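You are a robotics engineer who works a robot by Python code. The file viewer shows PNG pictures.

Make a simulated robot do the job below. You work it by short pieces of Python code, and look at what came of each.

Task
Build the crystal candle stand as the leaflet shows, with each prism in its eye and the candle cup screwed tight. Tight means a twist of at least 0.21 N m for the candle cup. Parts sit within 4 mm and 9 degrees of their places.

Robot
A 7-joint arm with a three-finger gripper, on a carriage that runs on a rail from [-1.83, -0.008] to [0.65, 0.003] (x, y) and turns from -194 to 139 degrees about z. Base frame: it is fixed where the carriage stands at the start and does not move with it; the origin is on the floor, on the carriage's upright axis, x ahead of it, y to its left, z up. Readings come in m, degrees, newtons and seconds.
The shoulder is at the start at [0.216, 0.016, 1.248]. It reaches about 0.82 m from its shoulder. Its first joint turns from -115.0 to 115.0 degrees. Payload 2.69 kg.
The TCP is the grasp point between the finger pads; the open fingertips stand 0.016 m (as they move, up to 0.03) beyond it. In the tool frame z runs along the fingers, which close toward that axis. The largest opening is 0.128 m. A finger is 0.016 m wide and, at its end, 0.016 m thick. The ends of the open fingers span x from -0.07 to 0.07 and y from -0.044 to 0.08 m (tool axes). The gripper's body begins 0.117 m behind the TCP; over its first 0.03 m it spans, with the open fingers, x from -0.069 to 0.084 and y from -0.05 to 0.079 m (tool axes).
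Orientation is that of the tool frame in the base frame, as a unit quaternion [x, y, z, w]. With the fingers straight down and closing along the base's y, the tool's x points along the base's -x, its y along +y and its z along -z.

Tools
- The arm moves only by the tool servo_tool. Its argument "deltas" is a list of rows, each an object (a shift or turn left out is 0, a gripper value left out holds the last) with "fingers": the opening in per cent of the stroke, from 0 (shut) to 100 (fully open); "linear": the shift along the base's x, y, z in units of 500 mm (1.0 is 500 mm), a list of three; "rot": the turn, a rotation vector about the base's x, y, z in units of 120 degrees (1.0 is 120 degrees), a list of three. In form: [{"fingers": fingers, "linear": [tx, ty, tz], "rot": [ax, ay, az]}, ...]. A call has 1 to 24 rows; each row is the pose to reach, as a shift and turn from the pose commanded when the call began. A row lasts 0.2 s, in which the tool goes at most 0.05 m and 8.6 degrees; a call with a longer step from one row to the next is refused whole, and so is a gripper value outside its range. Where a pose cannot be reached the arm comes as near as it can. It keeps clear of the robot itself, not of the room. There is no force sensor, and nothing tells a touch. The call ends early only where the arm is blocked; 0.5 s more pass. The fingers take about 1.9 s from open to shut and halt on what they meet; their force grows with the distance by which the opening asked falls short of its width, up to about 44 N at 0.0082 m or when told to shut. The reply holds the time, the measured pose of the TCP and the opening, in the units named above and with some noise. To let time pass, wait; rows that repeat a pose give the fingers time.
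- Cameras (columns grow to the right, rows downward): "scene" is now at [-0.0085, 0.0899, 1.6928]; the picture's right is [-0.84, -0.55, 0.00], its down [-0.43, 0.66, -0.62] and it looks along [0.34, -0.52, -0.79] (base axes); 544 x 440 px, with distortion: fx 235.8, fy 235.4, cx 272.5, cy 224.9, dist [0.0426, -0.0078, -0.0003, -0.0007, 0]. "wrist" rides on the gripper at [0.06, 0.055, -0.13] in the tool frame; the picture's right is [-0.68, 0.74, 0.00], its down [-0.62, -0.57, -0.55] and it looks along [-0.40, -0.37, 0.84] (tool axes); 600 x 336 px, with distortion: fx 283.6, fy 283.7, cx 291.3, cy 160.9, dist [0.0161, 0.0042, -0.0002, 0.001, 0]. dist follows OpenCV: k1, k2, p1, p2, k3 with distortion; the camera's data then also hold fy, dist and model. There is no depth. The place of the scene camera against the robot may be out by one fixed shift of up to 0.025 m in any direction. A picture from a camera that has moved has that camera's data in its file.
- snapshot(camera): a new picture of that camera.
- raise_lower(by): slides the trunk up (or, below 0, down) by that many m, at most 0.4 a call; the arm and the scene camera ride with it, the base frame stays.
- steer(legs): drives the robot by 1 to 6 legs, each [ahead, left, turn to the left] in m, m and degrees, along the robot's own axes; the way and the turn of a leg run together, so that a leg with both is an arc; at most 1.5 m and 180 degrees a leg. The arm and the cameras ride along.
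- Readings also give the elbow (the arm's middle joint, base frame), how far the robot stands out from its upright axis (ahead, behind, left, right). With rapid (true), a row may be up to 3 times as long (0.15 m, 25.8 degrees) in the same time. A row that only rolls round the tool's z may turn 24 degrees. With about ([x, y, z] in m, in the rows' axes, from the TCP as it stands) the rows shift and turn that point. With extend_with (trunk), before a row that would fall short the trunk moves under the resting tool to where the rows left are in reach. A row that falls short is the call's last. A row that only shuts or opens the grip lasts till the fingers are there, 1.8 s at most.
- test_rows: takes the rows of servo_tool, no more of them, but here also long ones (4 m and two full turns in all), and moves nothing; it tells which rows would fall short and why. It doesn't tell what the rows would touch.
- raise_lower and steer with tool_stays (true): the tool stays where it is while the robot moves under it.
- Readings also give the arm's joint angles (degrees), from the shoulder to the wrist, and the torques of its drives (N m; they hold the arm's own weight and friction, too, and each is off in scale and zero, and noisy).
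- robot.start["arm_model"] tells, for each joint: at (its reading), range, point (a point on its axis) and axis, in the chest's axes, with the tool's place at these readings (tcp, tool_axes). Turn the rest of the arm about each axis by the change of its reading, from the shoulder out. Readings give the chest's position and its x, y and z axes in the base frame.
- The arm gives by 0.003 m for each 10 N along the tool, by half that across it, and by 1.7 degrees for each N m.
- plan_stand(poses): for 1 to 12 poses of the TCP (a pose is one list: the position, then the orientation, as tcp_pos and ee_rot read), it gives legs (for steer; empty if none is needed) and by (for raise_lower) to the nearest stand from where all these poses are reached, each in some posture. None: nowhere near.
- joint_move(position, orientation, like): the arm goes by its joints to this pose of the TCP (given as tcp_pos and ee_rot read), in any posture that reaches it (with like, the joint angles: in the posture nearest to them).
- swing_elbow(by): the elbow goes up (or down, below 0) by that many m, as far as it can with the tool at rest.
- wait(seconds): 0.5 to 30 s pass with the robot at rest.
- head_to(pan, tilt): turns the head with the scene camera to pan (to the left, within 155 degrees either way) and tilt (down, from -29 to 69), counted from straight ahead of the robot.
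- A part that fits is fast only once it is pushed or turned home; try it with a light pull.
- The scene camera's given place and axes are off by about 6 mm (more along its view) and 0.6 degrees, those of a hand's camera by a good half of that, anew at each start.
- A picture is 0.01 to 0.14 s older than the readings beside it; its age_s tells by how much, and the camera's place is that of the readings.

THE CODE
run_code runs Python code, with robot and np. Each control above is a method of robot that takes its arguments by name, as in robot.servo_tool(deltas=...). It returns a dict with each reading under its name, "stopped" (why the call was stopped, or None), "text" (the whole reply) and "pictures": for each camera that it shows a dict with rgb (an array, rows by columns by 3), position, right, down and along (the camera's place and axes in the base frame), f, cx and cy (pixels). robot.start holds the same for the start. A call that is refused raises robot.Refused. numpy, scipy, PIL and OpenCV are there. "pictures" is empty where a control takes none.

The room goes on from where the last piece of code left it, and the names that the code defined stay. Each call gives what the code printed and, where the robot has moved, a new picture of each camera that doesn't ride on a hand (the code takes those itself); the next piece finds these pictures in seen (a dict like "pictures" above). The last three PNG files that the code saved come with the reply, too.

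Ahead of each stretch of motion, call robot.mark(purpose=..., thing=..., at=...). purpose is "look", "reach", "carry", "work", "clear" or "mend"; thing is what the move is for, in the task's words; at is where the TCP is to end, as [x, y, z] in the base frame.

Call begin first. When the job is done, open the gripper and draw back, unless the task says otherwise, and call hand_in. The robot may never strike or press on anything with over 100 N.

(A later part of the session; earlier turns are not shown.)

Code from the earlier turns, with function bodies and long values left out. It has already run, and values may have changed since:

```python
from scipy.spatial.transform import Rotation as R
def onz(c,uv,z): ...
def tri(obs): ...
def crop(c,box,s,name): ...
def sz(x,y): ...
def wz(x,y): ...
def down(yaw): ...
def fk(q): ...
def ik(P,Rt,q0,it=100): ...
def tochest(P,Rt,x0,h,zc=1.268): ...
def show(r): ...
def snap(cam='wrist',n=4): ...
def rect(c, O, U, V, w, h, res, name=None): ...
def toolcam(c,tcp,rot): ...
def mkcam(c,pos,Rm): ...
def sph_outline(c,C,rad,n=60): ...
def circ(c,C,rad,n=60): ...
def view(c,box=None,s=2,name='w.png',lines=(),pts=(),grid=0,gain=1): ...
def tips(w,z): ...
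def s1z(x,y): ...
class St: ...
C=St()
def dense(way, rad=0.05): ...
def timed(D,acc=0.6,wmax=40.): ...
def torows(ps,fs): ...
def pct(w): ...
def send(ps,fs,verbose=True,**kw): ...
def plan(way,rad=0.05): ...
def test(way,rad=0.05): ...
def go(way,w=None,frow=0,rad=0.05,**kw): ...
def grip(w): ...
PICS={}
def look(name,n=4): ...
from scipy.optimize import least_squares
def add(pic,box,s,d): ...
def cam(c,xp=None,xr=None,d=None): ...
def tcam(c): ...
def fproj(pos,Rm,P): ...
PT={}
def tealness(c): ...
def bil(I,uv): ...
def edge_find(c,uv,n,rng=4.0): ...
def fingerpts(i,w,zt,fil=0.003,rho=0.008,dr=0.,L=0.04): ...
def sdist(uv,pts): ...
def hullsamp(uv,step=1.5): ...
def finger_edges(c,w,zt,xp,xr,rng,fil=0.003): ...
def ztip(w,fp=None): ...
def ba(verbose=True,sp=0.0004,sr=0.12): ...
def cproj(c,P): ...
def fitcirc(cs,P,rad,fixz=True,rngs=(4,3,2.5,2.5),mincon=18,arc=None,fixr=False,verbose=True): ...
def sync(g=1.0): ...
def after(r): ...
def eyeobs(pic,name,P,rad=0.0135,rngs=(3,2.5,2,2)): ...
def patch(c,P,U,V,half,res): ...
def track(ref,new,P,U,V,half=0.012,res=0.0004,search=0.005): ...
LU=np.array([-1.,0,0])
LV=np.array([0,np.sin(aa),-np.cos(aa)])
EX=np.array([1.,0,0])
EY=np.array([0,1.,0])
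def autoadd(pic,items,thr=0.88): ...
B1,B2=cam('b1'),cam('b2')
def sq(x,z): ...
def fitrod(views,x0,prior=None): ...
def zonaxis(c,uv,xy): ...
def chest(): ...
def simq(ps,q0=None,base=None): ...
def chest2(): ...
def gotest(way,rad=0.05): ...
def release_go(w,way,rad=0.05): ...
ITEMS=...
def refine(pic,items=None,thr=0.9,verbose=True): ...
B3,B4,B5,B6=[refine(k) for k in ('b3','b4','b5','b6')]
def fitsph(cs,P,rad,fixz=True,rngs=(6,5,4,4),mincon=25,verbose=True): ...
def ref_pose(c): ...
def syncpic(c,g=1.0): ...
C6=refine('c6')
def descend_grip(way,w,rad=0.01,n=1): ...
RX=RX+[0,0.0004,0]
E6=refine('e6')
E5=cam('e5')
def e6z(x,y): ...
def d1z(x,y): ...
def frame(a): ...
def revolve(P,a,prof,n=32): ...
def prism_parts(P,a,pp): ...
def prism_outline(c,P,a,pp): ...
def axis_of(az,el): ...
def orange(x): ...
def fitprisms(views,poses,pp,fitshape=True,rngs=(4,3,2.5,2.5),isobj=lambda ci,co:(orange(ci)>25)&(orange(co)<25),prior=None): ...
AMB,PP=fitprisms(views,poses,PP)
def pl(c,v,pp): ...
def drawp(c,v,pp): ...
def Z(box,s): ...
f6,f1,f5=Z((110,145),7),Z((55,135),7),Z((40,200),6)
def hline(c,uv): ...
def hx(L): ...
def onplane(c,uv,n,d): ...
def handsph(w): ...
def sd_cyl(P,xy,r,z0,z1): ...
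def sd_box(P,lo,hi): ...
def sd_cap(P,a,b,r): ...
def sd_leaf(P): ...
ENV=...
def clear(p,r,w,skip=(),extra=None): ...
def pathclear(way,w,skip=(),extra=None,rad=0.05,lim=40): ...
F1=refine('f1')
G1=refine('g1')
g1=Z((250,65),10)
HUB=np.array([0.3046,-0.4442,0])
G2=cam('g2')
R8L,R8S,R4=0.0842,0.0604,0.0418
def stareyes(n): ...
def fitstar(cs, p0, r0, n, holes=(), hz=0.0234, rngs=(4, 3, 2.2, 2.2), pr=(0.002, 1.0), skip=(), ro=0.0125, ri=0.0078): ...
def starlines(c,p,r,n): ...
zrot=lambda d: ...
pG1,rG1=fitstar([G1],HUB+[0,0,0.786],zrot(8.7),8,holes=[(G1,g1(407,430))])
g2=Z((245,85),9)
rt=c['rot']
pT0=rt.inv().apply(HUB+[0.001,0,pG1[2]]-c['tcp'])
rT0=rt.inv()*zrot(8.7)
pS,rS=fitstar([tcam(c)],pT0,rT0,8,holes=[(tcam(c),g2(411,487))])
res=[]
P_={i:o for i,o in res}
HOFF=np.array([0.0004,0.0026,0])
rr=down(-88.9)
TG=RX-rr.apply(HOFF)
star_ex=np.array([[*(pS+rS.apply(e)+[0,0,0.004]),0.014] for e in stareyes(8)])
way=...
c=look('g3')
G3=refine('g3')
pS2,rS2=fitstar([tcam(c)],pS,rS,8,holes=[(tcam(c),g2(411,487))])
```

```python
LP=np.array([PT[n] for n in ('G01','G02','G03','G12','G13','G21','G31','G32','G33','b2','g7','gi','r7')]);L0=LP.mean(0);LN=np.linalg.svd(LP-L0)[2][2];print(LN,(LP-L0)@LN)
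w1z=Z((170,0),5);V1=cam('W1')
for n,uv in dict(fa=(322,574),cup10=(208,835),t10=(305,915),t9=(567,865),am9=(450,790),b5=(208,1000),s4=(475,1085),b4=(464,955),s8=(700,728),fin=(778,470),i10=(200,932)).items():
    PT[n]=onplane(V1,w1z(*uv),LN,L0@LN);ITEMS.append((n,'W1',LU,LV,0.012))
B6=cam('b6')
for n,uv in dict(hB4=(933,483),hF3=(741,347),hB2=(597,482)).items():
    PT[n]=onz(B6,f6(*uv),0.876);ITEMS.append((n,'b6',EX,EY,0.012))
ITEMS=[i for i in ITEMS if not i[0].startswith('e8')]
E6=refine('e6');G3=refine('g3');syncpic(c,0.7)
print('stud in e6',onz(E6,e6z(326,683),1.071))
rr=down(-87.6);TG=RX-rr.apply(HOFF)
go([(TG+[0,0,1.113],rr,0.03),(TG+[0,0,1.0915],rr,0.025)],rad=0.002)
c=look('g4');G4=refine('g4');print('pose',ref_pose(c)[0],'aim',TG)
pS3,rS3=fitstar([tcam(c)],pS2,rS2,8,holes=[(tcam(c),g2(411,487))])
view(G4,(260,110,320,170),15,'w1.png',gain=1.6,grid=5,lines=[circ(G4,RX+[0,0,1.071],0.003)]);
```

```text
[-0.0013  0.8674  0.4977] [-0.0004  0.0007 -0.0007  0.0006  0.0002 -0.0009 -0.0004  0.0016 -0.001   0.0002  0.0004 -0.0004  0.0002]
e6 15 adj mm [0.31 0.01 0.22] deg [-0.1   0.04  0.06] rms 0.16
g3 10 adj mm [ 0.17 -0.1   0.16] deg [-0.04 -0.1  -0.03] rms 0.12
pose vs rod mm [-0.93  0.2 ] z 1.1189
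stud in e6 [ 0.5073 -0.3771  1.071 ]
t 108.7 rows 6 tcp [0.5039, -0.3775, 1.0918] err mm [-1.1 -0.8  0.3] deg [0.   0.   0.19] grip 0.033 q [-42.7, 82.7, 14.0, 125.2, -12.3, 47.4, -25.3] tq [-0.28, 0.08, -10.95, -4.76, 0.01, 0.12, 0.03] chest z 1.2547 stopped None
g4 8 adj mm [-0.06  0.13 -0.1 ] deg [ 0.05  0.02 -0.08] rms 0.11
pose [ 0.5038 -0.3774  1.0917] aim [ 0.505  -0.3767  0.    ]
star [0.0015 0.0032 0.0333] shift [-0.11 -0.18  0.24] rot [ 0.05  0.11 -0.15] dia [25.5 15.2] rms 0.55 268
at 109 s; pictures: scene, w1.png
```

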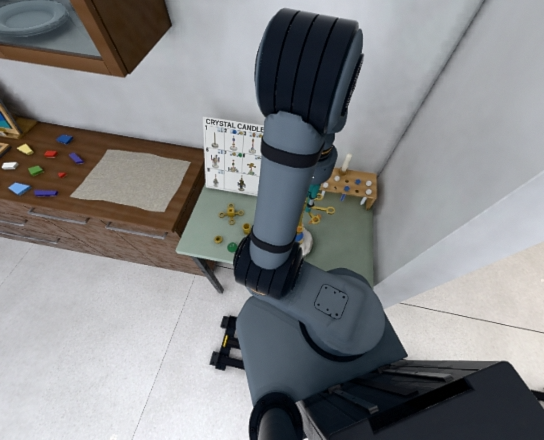

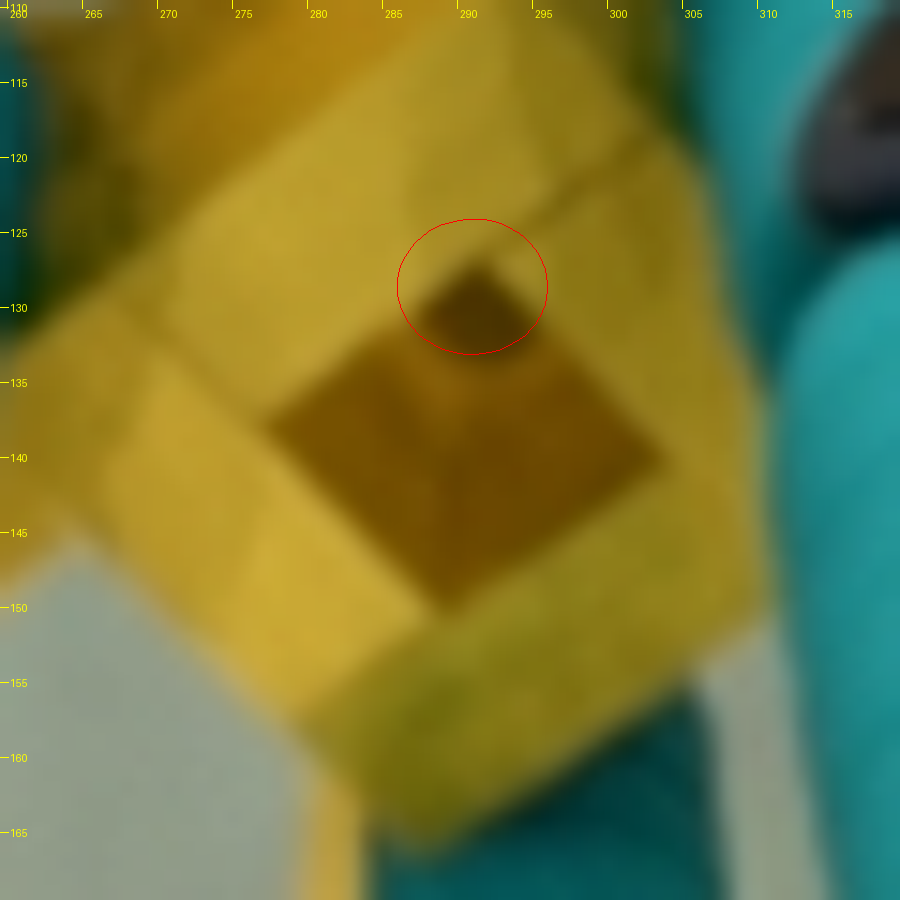

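```python
RX=np.array([0.5073,-0.3771,0]);TG=RX-rr.apply(HOFF)
C.p=np.array([0.5039,-0.3774,1.0917])
go([(TG+[0,0,1.0905],rr,0.006),(TG+[0,0,1.082],rr,0.012)],rad=0.0005)
c=look('g5');G5=refine('g5');print('pose',ref_pose(c)[0],'aim',TG)
pS4,rS4=fitstar([tcam(c)],pS3,rS3,8)
view(G5,(260,110,320,170),15,'w1.png',gain=1.6,grid=5,lines=[circ(G5,RX+[0,0,1.071],0.003)]);
```

```text
t 110.1 rows 5 tcp [0.504, -0.3779, 1.0795] err mm [-0.7 -0.3 -2.5] deg [-0.33  0.16  0.19] grip 0.033 q [-43.3, 83.0, 15.5, 126.0, -11.7, 44.3, -24.1] tq [-1.33, -0.3, -10.3, -3.79, 0.23, 0.83, 0.03] chest z 1.2547 stopped None
g5 6 adj mm [ 0.32 -0.08  0.63] deg [-0.22 -0.04  0.08] rms 0.17
pose [ 0.5043 -0.378   1.0801] aim [ 0.5047 -0.3776  0.    ]
star [0.0015 0.0032 0.0333] shift [-0.   -0.06  0.08] rot [-0.3  -0.08 -0.03] dia [25.5 15. ] rms 0.39 262
at 110 s; pictures: scene, w1.png
```

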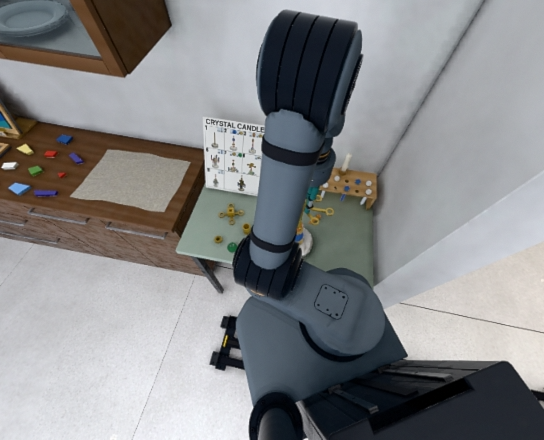

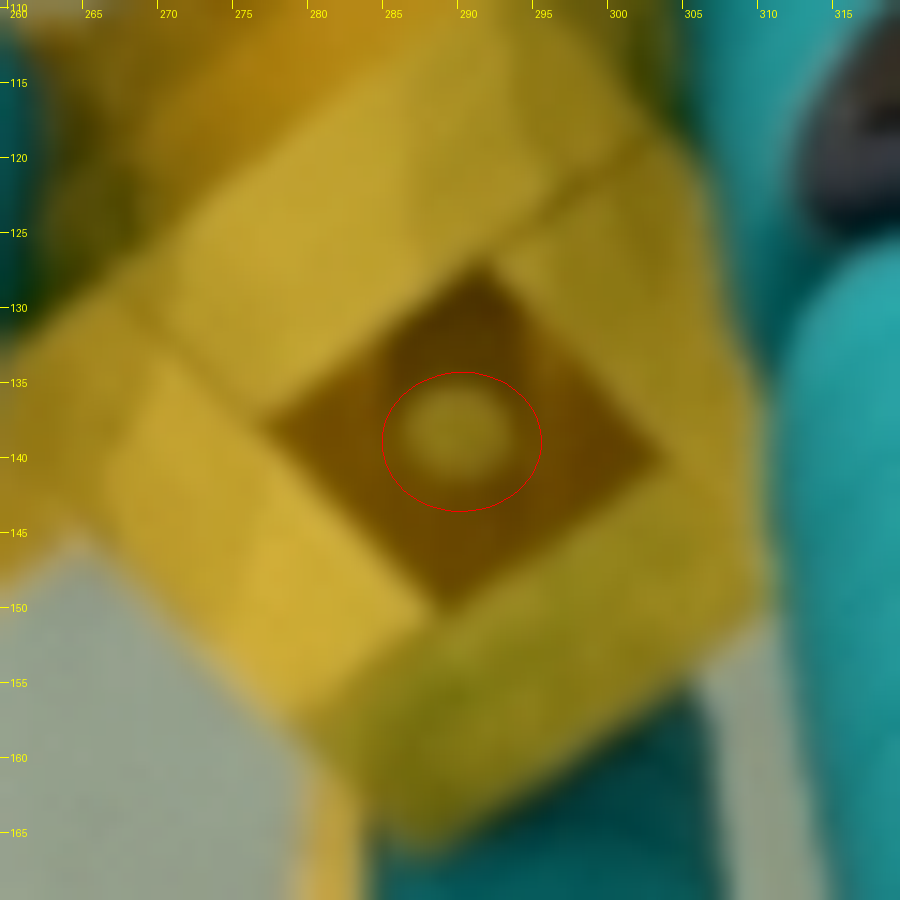

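```python
def jac(r):
    cR=R.from_euler('z',r['robot x, y, heading'][2],degrees=True).as_matrix()
    p,Rm,pts,axs=fk(np.radians(r['joint angles']));return np.r_[cR@np.cross(axs,p-pts).T,cR@axs.T]
SIG=np.array([0.5,0.3,0.6,0.4,0.07,0.1,0.035])
def wrench(r,r0,at=np.zeros(3)):
    J=jac(r);dt=np.array(r['joint torques'])-r0['joint torques']
    A=np.c_[(J[:3]+np.cross(J[3:].T,at).T).T,J[3:].T]
    Aw=np.r_[A/SIG[:,None],np.c_[np.zeros((2,3)),np.eye(3)[:2]/0.05]];b=np.r_[-dt/SIG,0,0]
    return np.linalg.lstsq(Aw,b,rcond=None)[0]
print(wrench(C.hist[-1][2],C.hist[-2][2],np.array([0,0,-0.035])).round(2))
for i,h_ in enumerate(C.hist):
    if abs(h_[2]['joint torques'][5])>0.5: print(i,h_[2]['tcp_pos'],h_[2]['joint torques'])
```

```text
[-1.62 -2.15 -0.17 -0.   -0.   -0.  ]
17 [0.5077, -0.3777, 0.9667] [-0.49, 0.57, -11.21, -1.22, -0.1, 0.86, 0.04]
23 [0.5085, -0.3767, 0.9666] [-0.52, 0.37, -11.84, -1.6, -0.15, 0.71, 0.0]
28 [0.5065, -0.3755, 1.0556] [-1.61, -0.24, -9.04, -2.4, 0.23, 1.0, 0.0]
29 [0.5091, -0.3766, 0.9689] [-1.03, -0.22, -10.87, -1.41, 0.14, 0.85, 0.01]
38 [0.504, -0.3779, 1.0795] [-1.33, -0.3, -10.3, -3.79, 0.23, 0.83, 0.03]
at 110 s; pictures: none, as the robot has not moved
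```

```python
TG=TG+[-0.0005,-0.0007,0];C.p[2]=1.0808
go([(TG+[0,0,1.072],rr,0.03),(TG+[0,0,0.995],rr,0.04),(TG+[0,0,0.9845],rr,0.015)],rad=0.003)
c=look('g6');G6=refine('g6');print('pose',ref_pose(c)[0],'aim',TG)
pS4,rS4=fitstar([tcam(c)],pS3,rS3,8)
view(G6,None,2,'w2.png',gain=1.2);
```

```text
t 113.4 rows 15 tcp [0.5042, -0.3792, 0.984] err mm [-0.  -0.9 -0.5] deg [ 0.   -0.16  0.03] grip 0.033 q [-50.0, 90.1, 34.5, 125.6, -5.7, 22.9, -18.9] tq [-0.42, 0.03, -13.33, -3.04, 0.06, 0.0, -0.02] chest z 1.2564 stopped None
g6 3 adj mm [ 0.24 -0.16  0.53] deg [-0.22 -0.01  0.09] rms 0.2
pose [ 0.5044 -0.3794  0.9845] aim [ 0.5042 -0.3783  0.    ]
star [0.0016 0.0034 0.0327] shift [ 0.06  0.14 -0.56] rot [-0.83  0.43 -0.11] dia [25.3 15.1] rms 0.38 256
at 113 s; pictures: scene, w2.png
```

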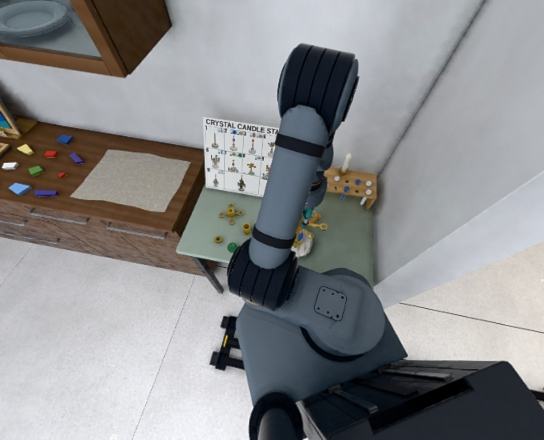

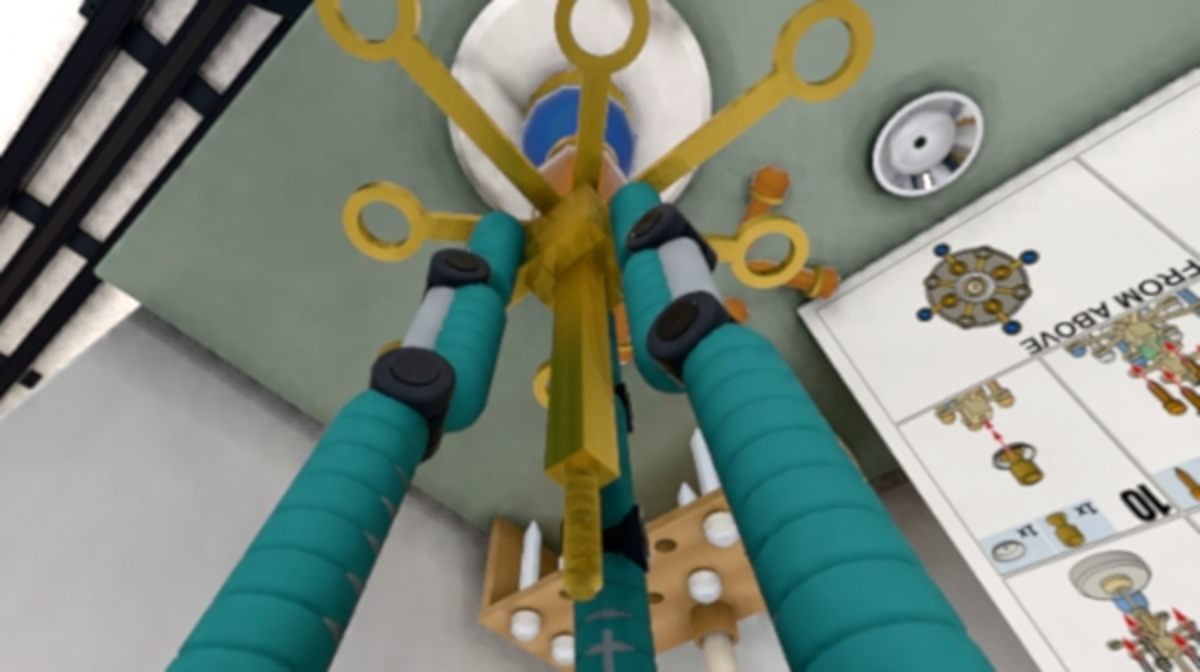

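```python
robot.mark(purpose='clear',thing='big star',at=[TG[0],TG[1],1.118])
release_go(0.044,[(TG+[0,0,1.02],rr,0.08,0.003),(TG+[0,0,1.118],down(-75),0.12)])
c=look('g7');G7=refine('g7')
p8,r8=fitstar([G7],RX+[0,0,0.947],zrot(0),8,pr=(0.01,1.0))
print('heading',r8.as_euler('zyx',degrees=True))
view(G7,None,2,'w2.png',gain=1.2,lines=starlines(G7,p8,r8,8)+[circ(G7,RX+[0,0,1.071],0.003)]);
```

```text
t 116.1 rows 9 tcp [0.5058, -0.3763, 1.1187] err mm [1.6 2.  0.7] deg [-0.23 -0.11  0.27] grip 0.0444 q [-43.1, 83.1, 10.9, 122.0, -14.3, 54.9, -40.2] tq [-0.62, 0.21, -9.03, -4.51, 0.03, 0.03, 0.04] chest z 1.2564 stopped None
g7 10 adj mm [-0.21 -0.18 -0.04] deg [-0.03  0.13 -0.14] rms 0.16
star [ 0.5105 -0.3736  0.9529] shift [3.2  3.53 5.85] rot [-1.81  0.56 -2.37] dia [24.5 15. ] rms 0.34 136
heading [-2.3594  0.5983 -1.8029]
at 116 s; pictures: scene, w2.png
```

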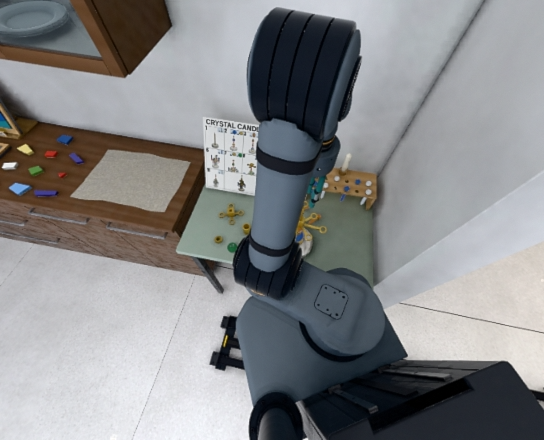

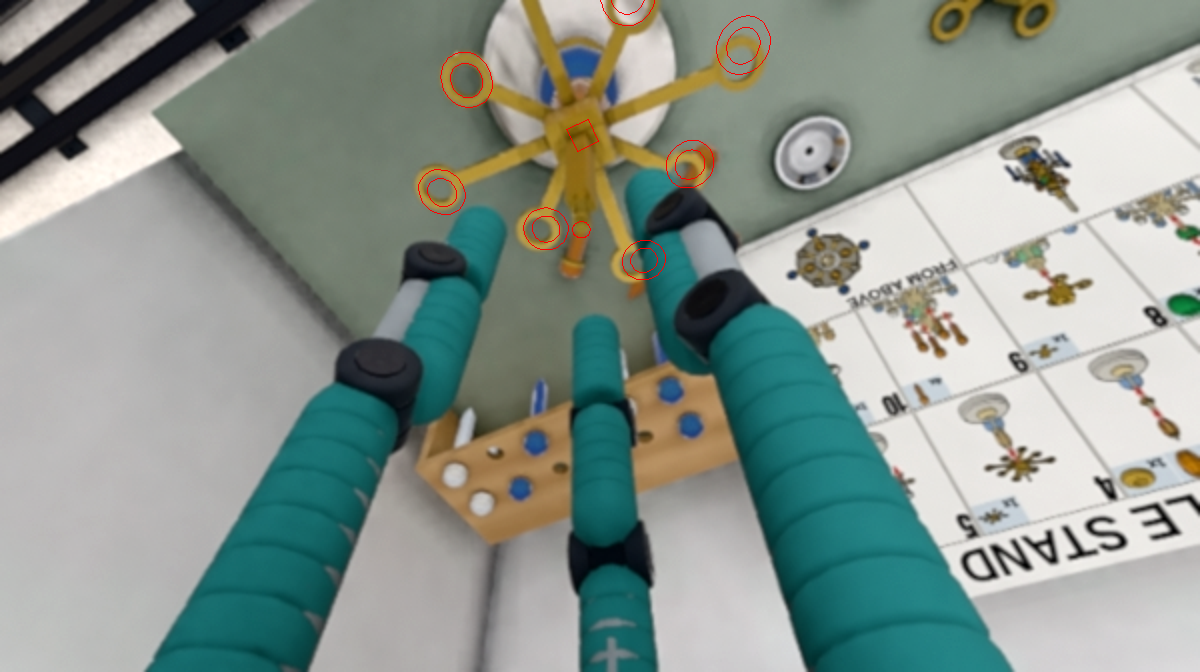

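```python
p8,r8=fitstar([G7],RX+[0,0,0.947],zrot(-5.5),8,pr=(0.01,1.0))
print('heading',r8.as_euler('zyx',degrees=True))
view(G7,(195,0,405,155),6,'w2.png',gain=1.2,lines=starlines(G7,p8,r8,8)+[circ(G7,RX+[0,0,1.071],0.003),cproj(G7,sq([RX[0],RX[1],0.0096,0],1.048)[[0,1,2,3,0]])]);
```

```text
star [ 0.5073 -0.3764  0.9481] shift [0.01 0.73 1.14] rot [-1.08  0.44 -0.05] dia [25.  15.2] rms 0.25 359
heading [-5.5422  0.5466 -1.0306]
at 116 s; pictures: w2.png
```

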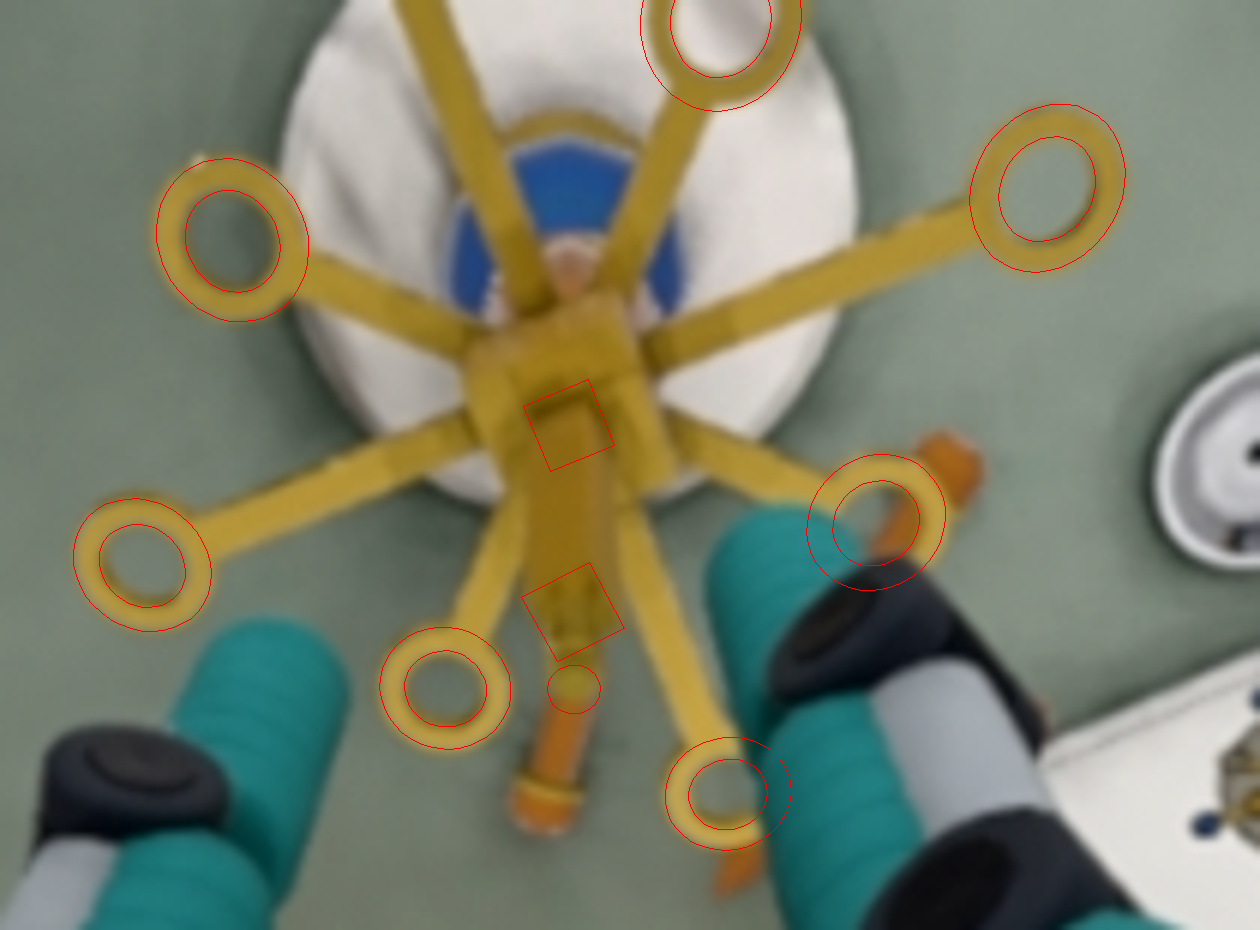

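```python
C.h8=-5.5;Z8=0.9478
def eye8(k,h=None): return RX+zrot(C.h8 if h is None else h).apply(stareyes(8)[k])+[0,0,Z8]
RACK={}
for j in range(6): RACK['F%d'%j]=np.array([0.2507+0.04356*j,-0.6178+0.00035*j,0.876]);RACK['B%d'%j]=np.array([0.2502+0.04366*j,-0.6646+0.00035*j,0.876])
INRACK={'F0','F2','F4','F5','B0','B1','B3','B5'};PLACED=set()
def sd_star(P):
    d=sd_cyl(P,RX,0.02,0.943,0.972)
    for k in range(8):
        e=eye8(k);d=np.minimum(d,np.minimum(sd_cyl(P,e,0.0125,0.943,0.948),sd_cap(P,RX+[0,0,0.945],e-[0,0,0.003],0.0045)))
        if k in PLACED: d=np.minimum(d,np.minimum(sd_cyl(P,e,0.0105,0.945,0.965),sd_cyl(P,e,0.0065,0.862,0.95)))
    return d
ENV['star8']=sd_star
ENV['heads']=lambda P:np.min([sd_cyl(P,RACK[k],0.0105,0.876,0.893) for k in INRACK]+[np.ones(len(P))],0)
ENV['rack']=lambda P:sd_box(P,[0.216,-0.725,0.78],[0.504,-0.598,0.876])
PL=PP.copy();PL[0]=0.0855
white=lambda ci,co:(ci.min(1)>co.min(1)+15)&(np.abs(orange(ci))<30)
blue=lambda ci,co:(orange(ci)<-25)&(orange(co)>-15)
def to_rack(name,yaw,via=(),w=0.040):
    P=RACK[name];robot.mark(purpose='reach',thing=('clear' if name in('F0','F4','B0','B3') else 'blue')+' prism',at=[P[0],P[1],0.907])
    way=list(via)+[(P+[0,0,0.13],down(yaw),0.2,0.04),(P+[0,0,0.066],down(yaw),0.1)]
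    print(pathclear(way,w));gotest(way);go(way,w=w)
    c=look('r'+name);return refine('r'+name)
syncpic(PICS['g7'],0.5)
K=to_rack('F4',-35,via=[((0.47,-0.50,1.11),down(-52))])
view(K,None,2,'w2.png',gain=1.1,lines=sum([drawp(K,np.r_[RACK[k]+[0,0,0.0013],0,-np.pi/2+1e-4],PL) for k in INRACK],[]));
view(K,(255,70,325,140),12,'w1.png',gain=1.1,grid=5,lines=drawp(K,np.r_[RACK['F4']+[0,0,0.0013],0,-np.pi/2+1e-4],PL));
```

```text
pose vs rod mm [-1.71  0.62] z 1.1187
{'rod': 17.4, 'heads': 22.3, 'rack': 36.2}
t 119.0 rows 12 tcp [0.4256, -0.6155, 0.9422] err mm [0.7 0.9 0.2] deg [ 0.18 -0.18  0.09] grip 0.0406 q [-11.5, 51.8, 60.4, 75.1, -13.4, 51.9, -79.7] tq [-0.6, 0.26, -17.71, -4.06, 0.08, 0.0, -0.01] chest z 1.2534 stopped None
rF4 6 adj mm [0.23 0.25 0.66] deg [-0.02 -0.04 -0.16] rms 0.48
at 119 s; pictures: scene, w2.png, w1.png
```

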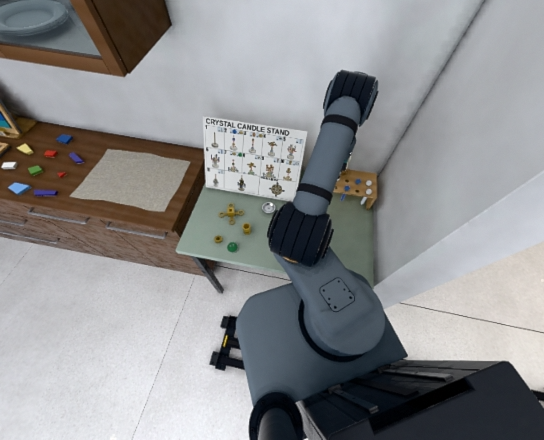

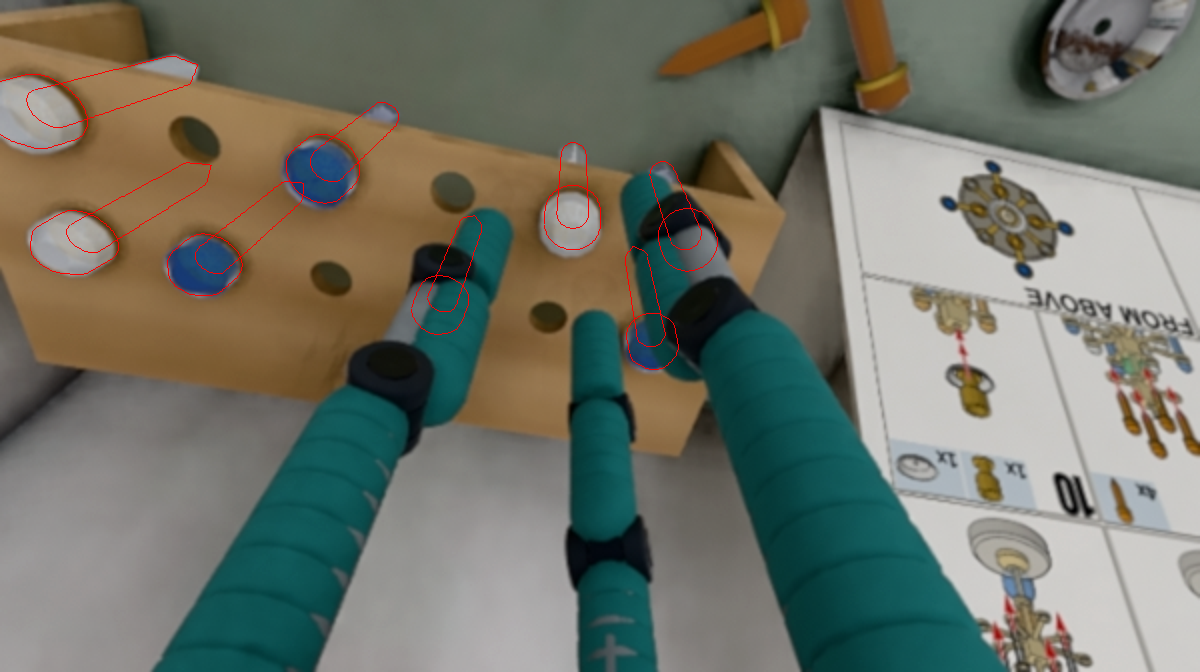

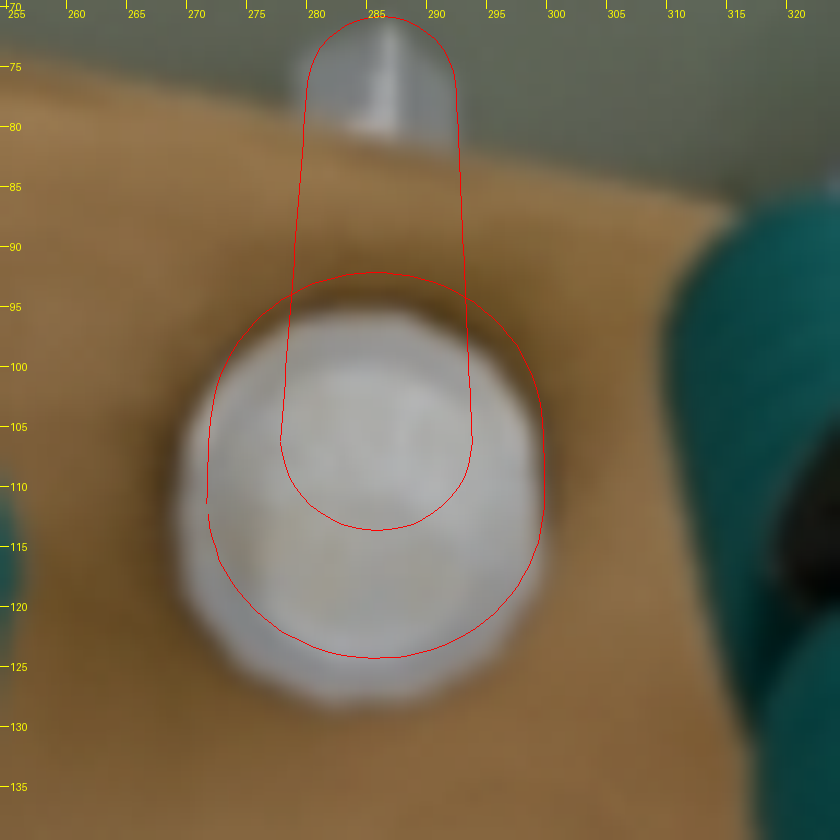

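```python
for n,uv in dict(hF3=(453,192),hB2=(331,278),hB4=(548,316)).items():
    o=fitcirc([K],onz(K,wz(*uv),0.876),0.0078,verbose=False);o=fitcirc([K,B6,C6,G7] if n=='hB2' else [K,B6,C6],o[:3],o[3],fixz=False);PT[n]=o[:3]
print(tri([(K,Z((255,70),12)(361,510)),(B6,f6(912,368)),(E5,f5(1085,477))]))
print(tri([(K,wz(72,243)),(B6,f6(245,503)),(B1,f1(299,499))]),tri([(K,wz(204,266)),(B6,f6(417,503)),(B1,f1(468,498))]),tri([(K,wz(320,173)),(B6,f6(555,367)),(B1,f1(587,360))]))
view(K,(0,20,200,160),7,'w1.png',gain=1.3,grid=10);
```

```text
circle [ 0.3807 -0.6188  0.8749] dia mm 15.7 rms 0.19 n 216
circle [ 0.3374 -0.6638  0.8762] dia mm 15.5 rms 0.23 n 288
circle [ 0.4246 -0.6647  0.8747] dia mm 15.4 rms 0.19 n 216
(array([ 0.4246, -0.6185,  0.883 ]), [array([ 0.1, -0.1]), array([0.1, 0.2]), array([-0.2, -0.2])])
(array([ 0.2499, -0.664 ,  0.8834]), [array([-0.5,  0.3]), array([ 0.2, -0.1]), array([-0.1, -0.1])]) (array([ 0.2941, -0.6633,  0.884 ]), [array([-0.8,  0.1]), array([ 0.2, -0.1]), array([ 0., -0.])]) (array([ 0.3372, -0.6179,  0.8833]), [array([-0.,  0.]), array([ 0., -0.]), array([-0.,  0.])])
at 119 s; pictures: w1.png
```

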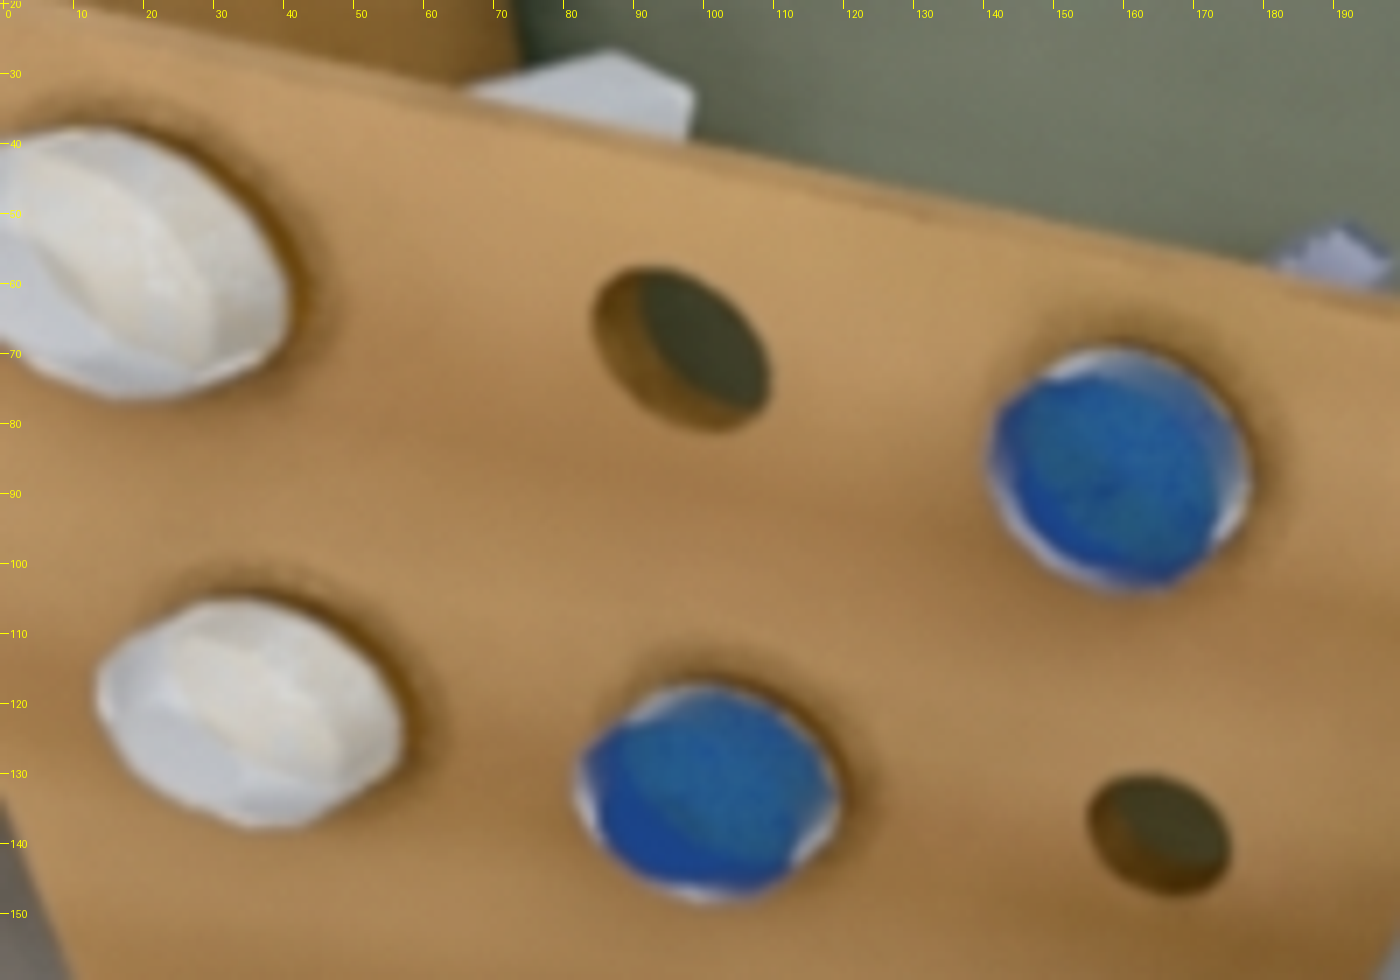

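```python
for j in range(6): RACK['F%d'%j]=np.array([0.2503+0.0436*j,-0.6182,0.875]);RACK['B%d'%j]=np.array([0.2501+0.0436*j,-0.6640,0.875])
ENV['rack']=lambda P:sd_box(P,[0.216,-0.725,0.78],[0.504,-0.598,0.875])
def grab_rack(name,P=None,g=0.7):
    P=RACK[name] if P is None else P
    syncpic(PICS['r'+name],g)
    yaw=C.r.as_euler('zyx',degrees=True);r_=down(C.yaw)
    descend_grip([((P[0],P[1],0.9058),r_,0.035)],0.017)
    c=look('h'+name);INRACK.discard(name);C.zc=c['tcp'][2]-0.875
    print('collar bottom at tool z',round(C.zc,4));return cam(c)
C.yaw=-35
K=grab_rack('F4',np.array([0.4246,-0.6185,0]))
view(K,(235,70,345,170),9,'w1.png',gain=1.3,grid=10,lines=drawp(tcam('hF4'),np.r_[0,0,C.zc-0.0013,0,np.pi/2-1e-4],PL));
```

```text
pose vs rod mm [ -81.47 -238.15] z 0.9429
t 121.6 rows 8 tcp [0.4229, -0.6191, 0.9058] err mm [-1.7 -0.6  0. ] deg [0.03 0.11 0.09] grip 0.022 q [-10.6, 50.7, 66.0, 72.8, -12.6, 48.1, -78.1] tq [0.23, -0.04, -17.44, -4.17, -0.03, 0.09, 0.01] chest z 1.2534 stopped None
collar bottom at tool z 0.0308
at 122 s; pictures: scene, w1.png
```

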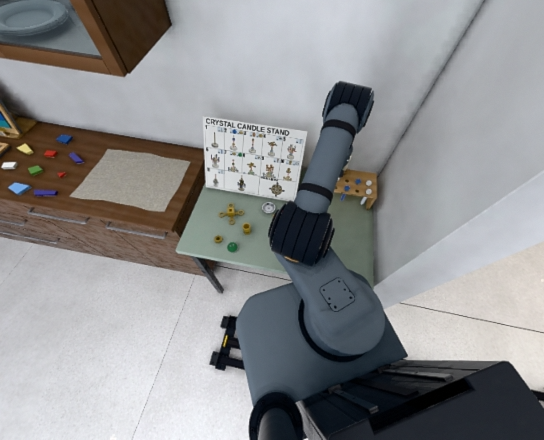

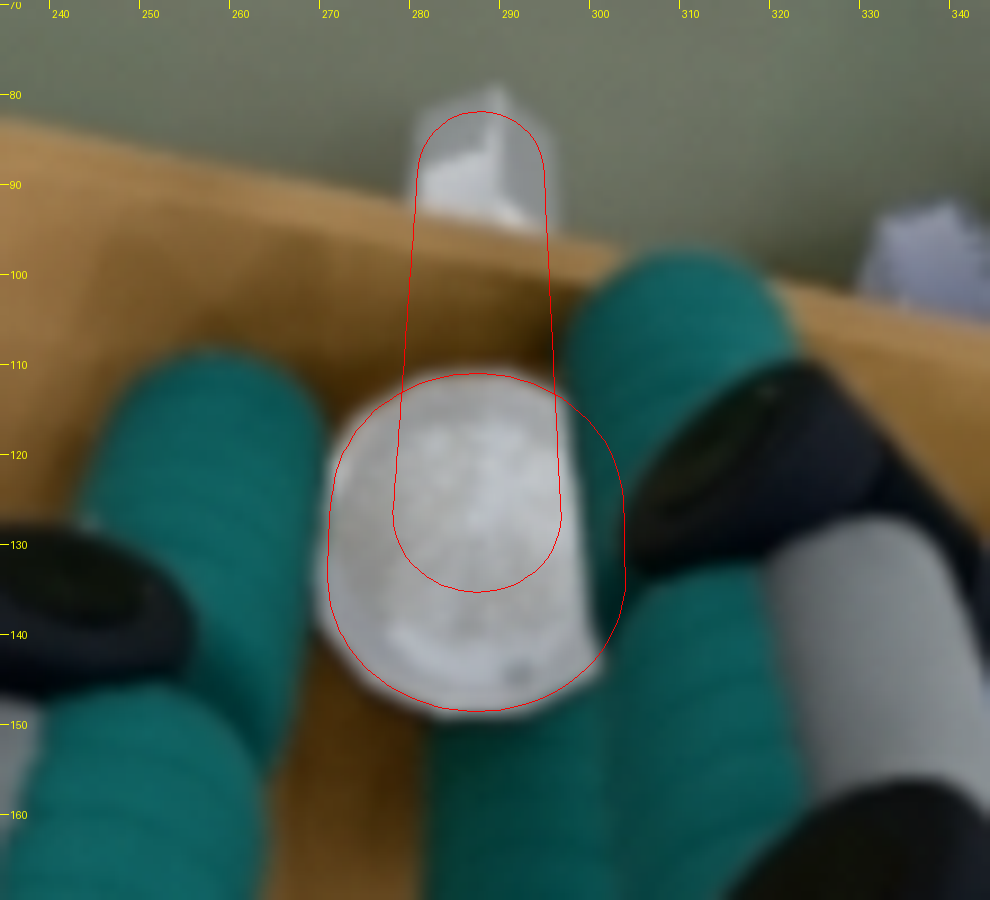

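```python
def prism_ex(zc,L=0.085): return np.array([[0,0,zc+s,0.0068] for s in np.arange(0.004,L-0.012,0.005)]+[[0,0,zc+L-0.006,0.004],[0,0,zc+L-0.001,0.001]])
def carry_prism(k,yaw,via=(),name='clear prism',hov=0.012):
    E=eye8(k);zh=E[2]+C.zc+0.085+hov;C.yaw=yaw
    robot.mark(purpose='carry',thing=name,at=[E[0],E[1],E[2]+C.zc])
    way=[((C.p[0],C.p[1],1.005),C.r,0.075,0.004),((C.p[0]+0.25*(E[0]-C.p[0]),C.p[1]+0.02,1.105),C.r,0.18,0.04)]+list(via)+[((E[0],E[1],1.105),down(yaw),0.18,0.02),((E[0],E[1],zh),down(yaw),0.05)]
    print(pathclear(way,0.022,extra=prism_ex(C.zc),skip=('rack',)));gotest(way);go(way)
    c=look('p%d'%k);return refine('p%d'%k)
def eyeview(K,k,name='w1.png',box=(245,35,335,160),s=8):
    c=PICS['p%d'%k]
    view(K,box,s,name,gain=1.2,grid=10,lines=[circ(K,eye8(k),0.0078),circ(K,eye8(k),0.0125)],pts=[cproj(tcam(c),[0,0,C.zc+0.085])])
K=carry_prism(7,-30)
view(K,None,2,'w2.png',gain=1.1,lines=starlines(K,RX+[0,0,Z8],zrot(C.h8),8));eyeview(K,7)
```

```text
{'table': 10.0, 'star8': 10.5, 'heads': 17.7, 'rod': 31.9}
t 125.7 rows 18 tcp [0.5436, -0.4246, 1.0751] err mm [-2.1 -0.9 -0.5] deg [-0.05  0.25  0.09] grip 0.022 q [-39.4, 70.3, 21.6, 117.3, -12.8, 47.8, -73.6] tq [-0.58, 0.35, -10.86, -3.97, 0.03, -0.05, 0.03] chest z 1.2538 stopped None
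p7 12 adj mm [ 0.53 -0.1   0.27] deg [-0.08 -0.04 -0.13] rms 0.17
at 126 s; pictures: scene, w2.png, w1.png
```

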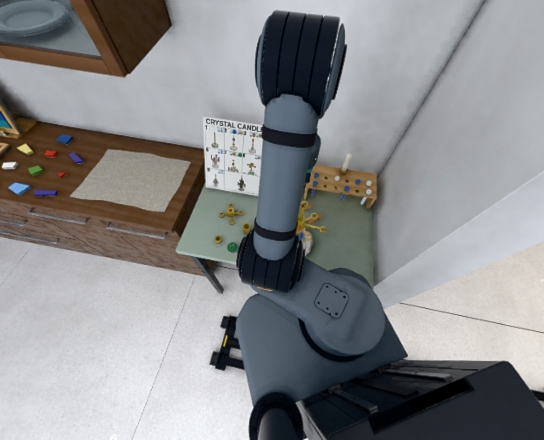

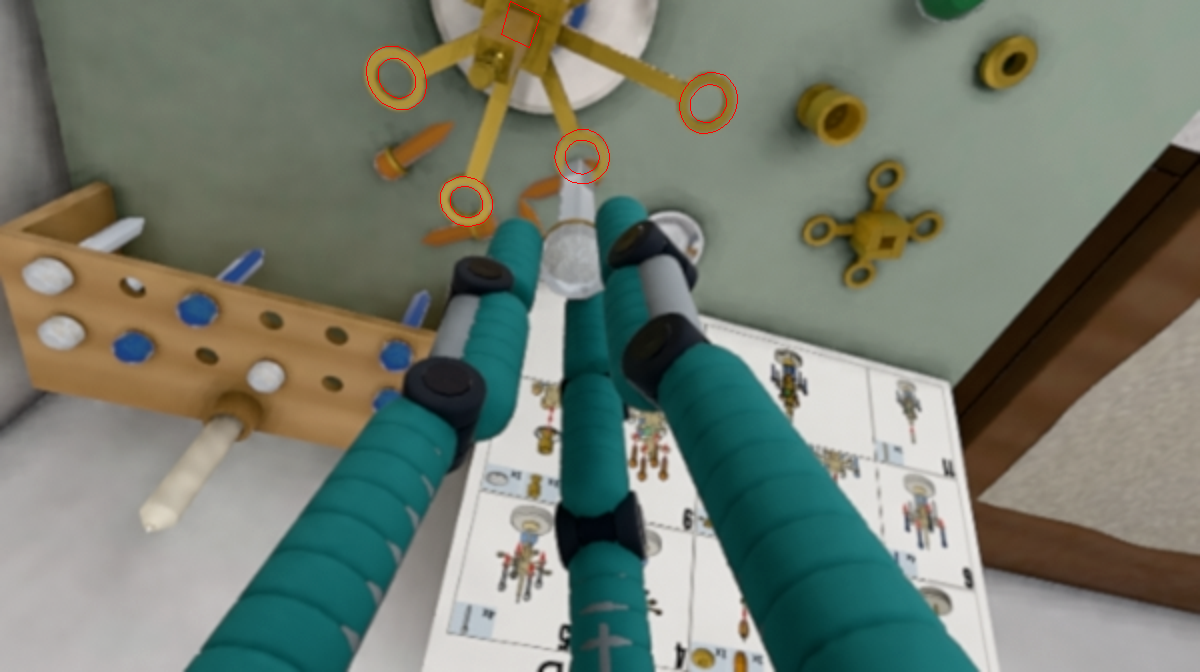

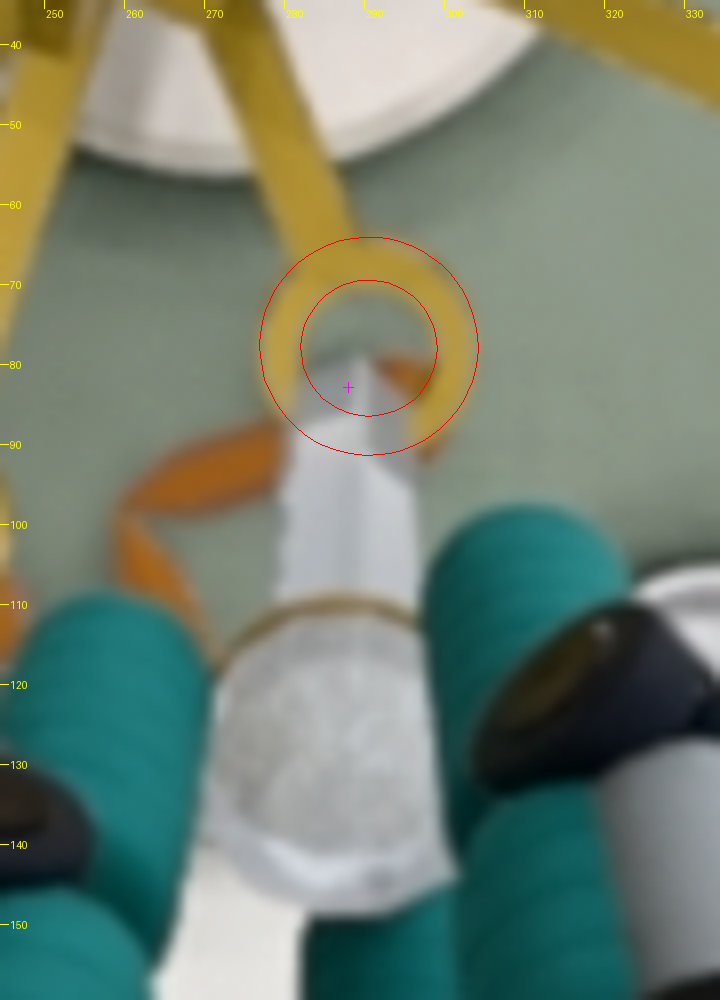

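```python
c=PICS['p7'];syncpic(c,0.6)
E=eye8(7);E2=eye8(7,0.6);rr=down(C.yaw)
go([(E+[0,0,C.zc+0.088],rr,0.03),(E+[0,0,C.zc+0.06],rr,0.03),(E+[0,0,C.zc+0.008],rr,0.045),(E2+[0,0,C.zc+0.0012],rr,0.02)],rad=0.003)
c=look('q7');K=refine('q7')
p8,r8=fitstar([K],RX+[0,0,Z8],zrot(0),8,pr=(0.001,0.7),skip=(7,));print(r8.as_euler('zyx',degrees=True))
view(K,None,2,'w2.png',gain=1.1,lines=starlines(K,p8,r8,8));
```

```text
pose vs rod mm [ 36.83 -47.6 ] z 1.0754
t 129.1 rows 15 tcp [0.5516, -0.4207, 0.9794] err mm [ 1.1 -1.3 -0.4] deg [ 0.25  0.05 -0.02] grip 0.022 q [-42.7, 73.0, 37.2, 120.5, -7.0, 26.1, -66.9] tq [-0.18, -0.36, -12.76, -3.1, -0.01, 0.25, 0.0] chest z 1.2538 stopped None
q7 7 adj mm [-0.34  0.41  0.42] deg [-0.07  0.18 -0.08] rms 0.21
star [ 0.5065 -0.3771  0.9472] shift [-0.8  -0.03 -0.55] rot [0.3  0.59 0.52] dia [24.8 15.4] rms 0.3 145
[0.5161 0.5865 0.3009]
at 129 s; pictures: scene, w2.png
```

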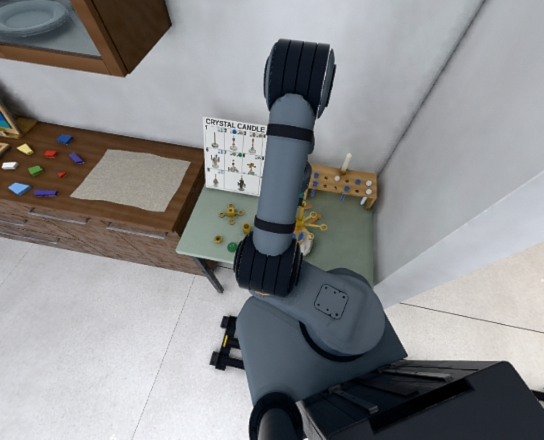

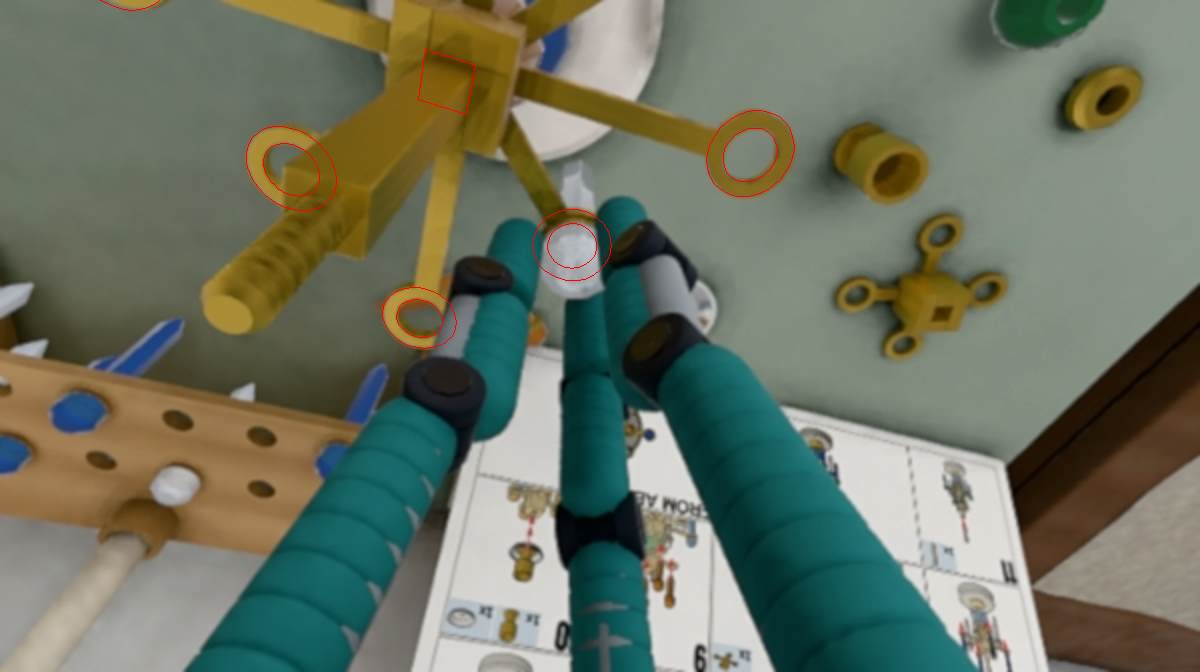

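```python
C.h8=0.4;PLACED.add(7);Z8=0.9475
def leave_to_rack(name,yaw,via=(),w=0.040,up=1.03,what='clear prism'):
    P=RACK[name];C.yaw=yaw
    robot.mark(purpose='clear',thing=what,at=[C.p[0],C.p[1],up])
    way=[((C.p[0],C.p[1],up),C.r,0.1,0.025)]+list(via)+[(P+[0,0,0.135],down(yaw),0.2,0.04),(P+[0,0,0.066],down(yaw),0.1)]
    pc=pathclear(way,w);print(pc);assert min(pc.values())>4
    gotest(way);grip(w)
    robot.mark(purpose='reach',thing=('clear' if name in('F0','F4','B0','B3') else 'blue')+' prism',at=[P[0],P[1],0.906])
    go(way)
    c=look('r'+name);K=refine('r'+name)
    view(K,None,2,'w2.png',gain=1.1,lines=[circ(K,RACK[k]+[0,0,0.008],0.011) for k in INRACK]);return K
print(pathclear([((C.p[0],C.p[1],1.03),C.r,0.1,0.025),((0.53,-0.52,1.04),down(-27)),(RACK['B3']+[0,0,0.135],down(-25),0.2,0.04),(RACK['B3']+[0,0,0.031],down(-25))],0.04))
K=leave_to_rack('B3',-25,via=[((0.53,-0.52,1.04),down(-27))])
```

```text
{'rack': 1.2, 'star8': 5.1, 'heads': 9.5, 'candle': 12.9, 'stack': 18.4, 'rod': 23.4, 'back': 31.0}
{'star8': 5.1, 'candle': 14.8, 'stack': 18.4, 'heads': 21.4, 'rod': 23.4, 'back': 31.0, 'rack': 36.2}
t 129.9 rows 1 tcp [0.5517, -0.4207, 0.9795] err mm [ 1.2 -1.3 -0.3] deg [ 0.25  0.05 -0.02] grip 0.0391 q [-42.7, 72.9, 37.2, 120.4, -7.0, 26.1, -66.9] tq [0.07, 0.0, -13.01, -3.02, 0.0, 0.08, -0.01] chest z 1.2538 stopped None
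t 133.2 rows 14 tcp [0.3794, -0.664, 0.9409] err mm [-1.5  0.  -0.1] deg [ 0.11 -0.02  0.29] grip 0.0391 q [3.3, 37.7, 66.8, 60.9, -16.5, 61.5, -93.3] tq [-0.96, 0.17, -18.51, -4.5, 0.08, 0.0, 0.0] chest z 1.2566 stopped None
rB3 3 adj mm [1.31 0.72 0.27] deg [ 0.03 -0.29 -0.12] rms 0.25
at 133 s; pictures: scene, w2.png
```

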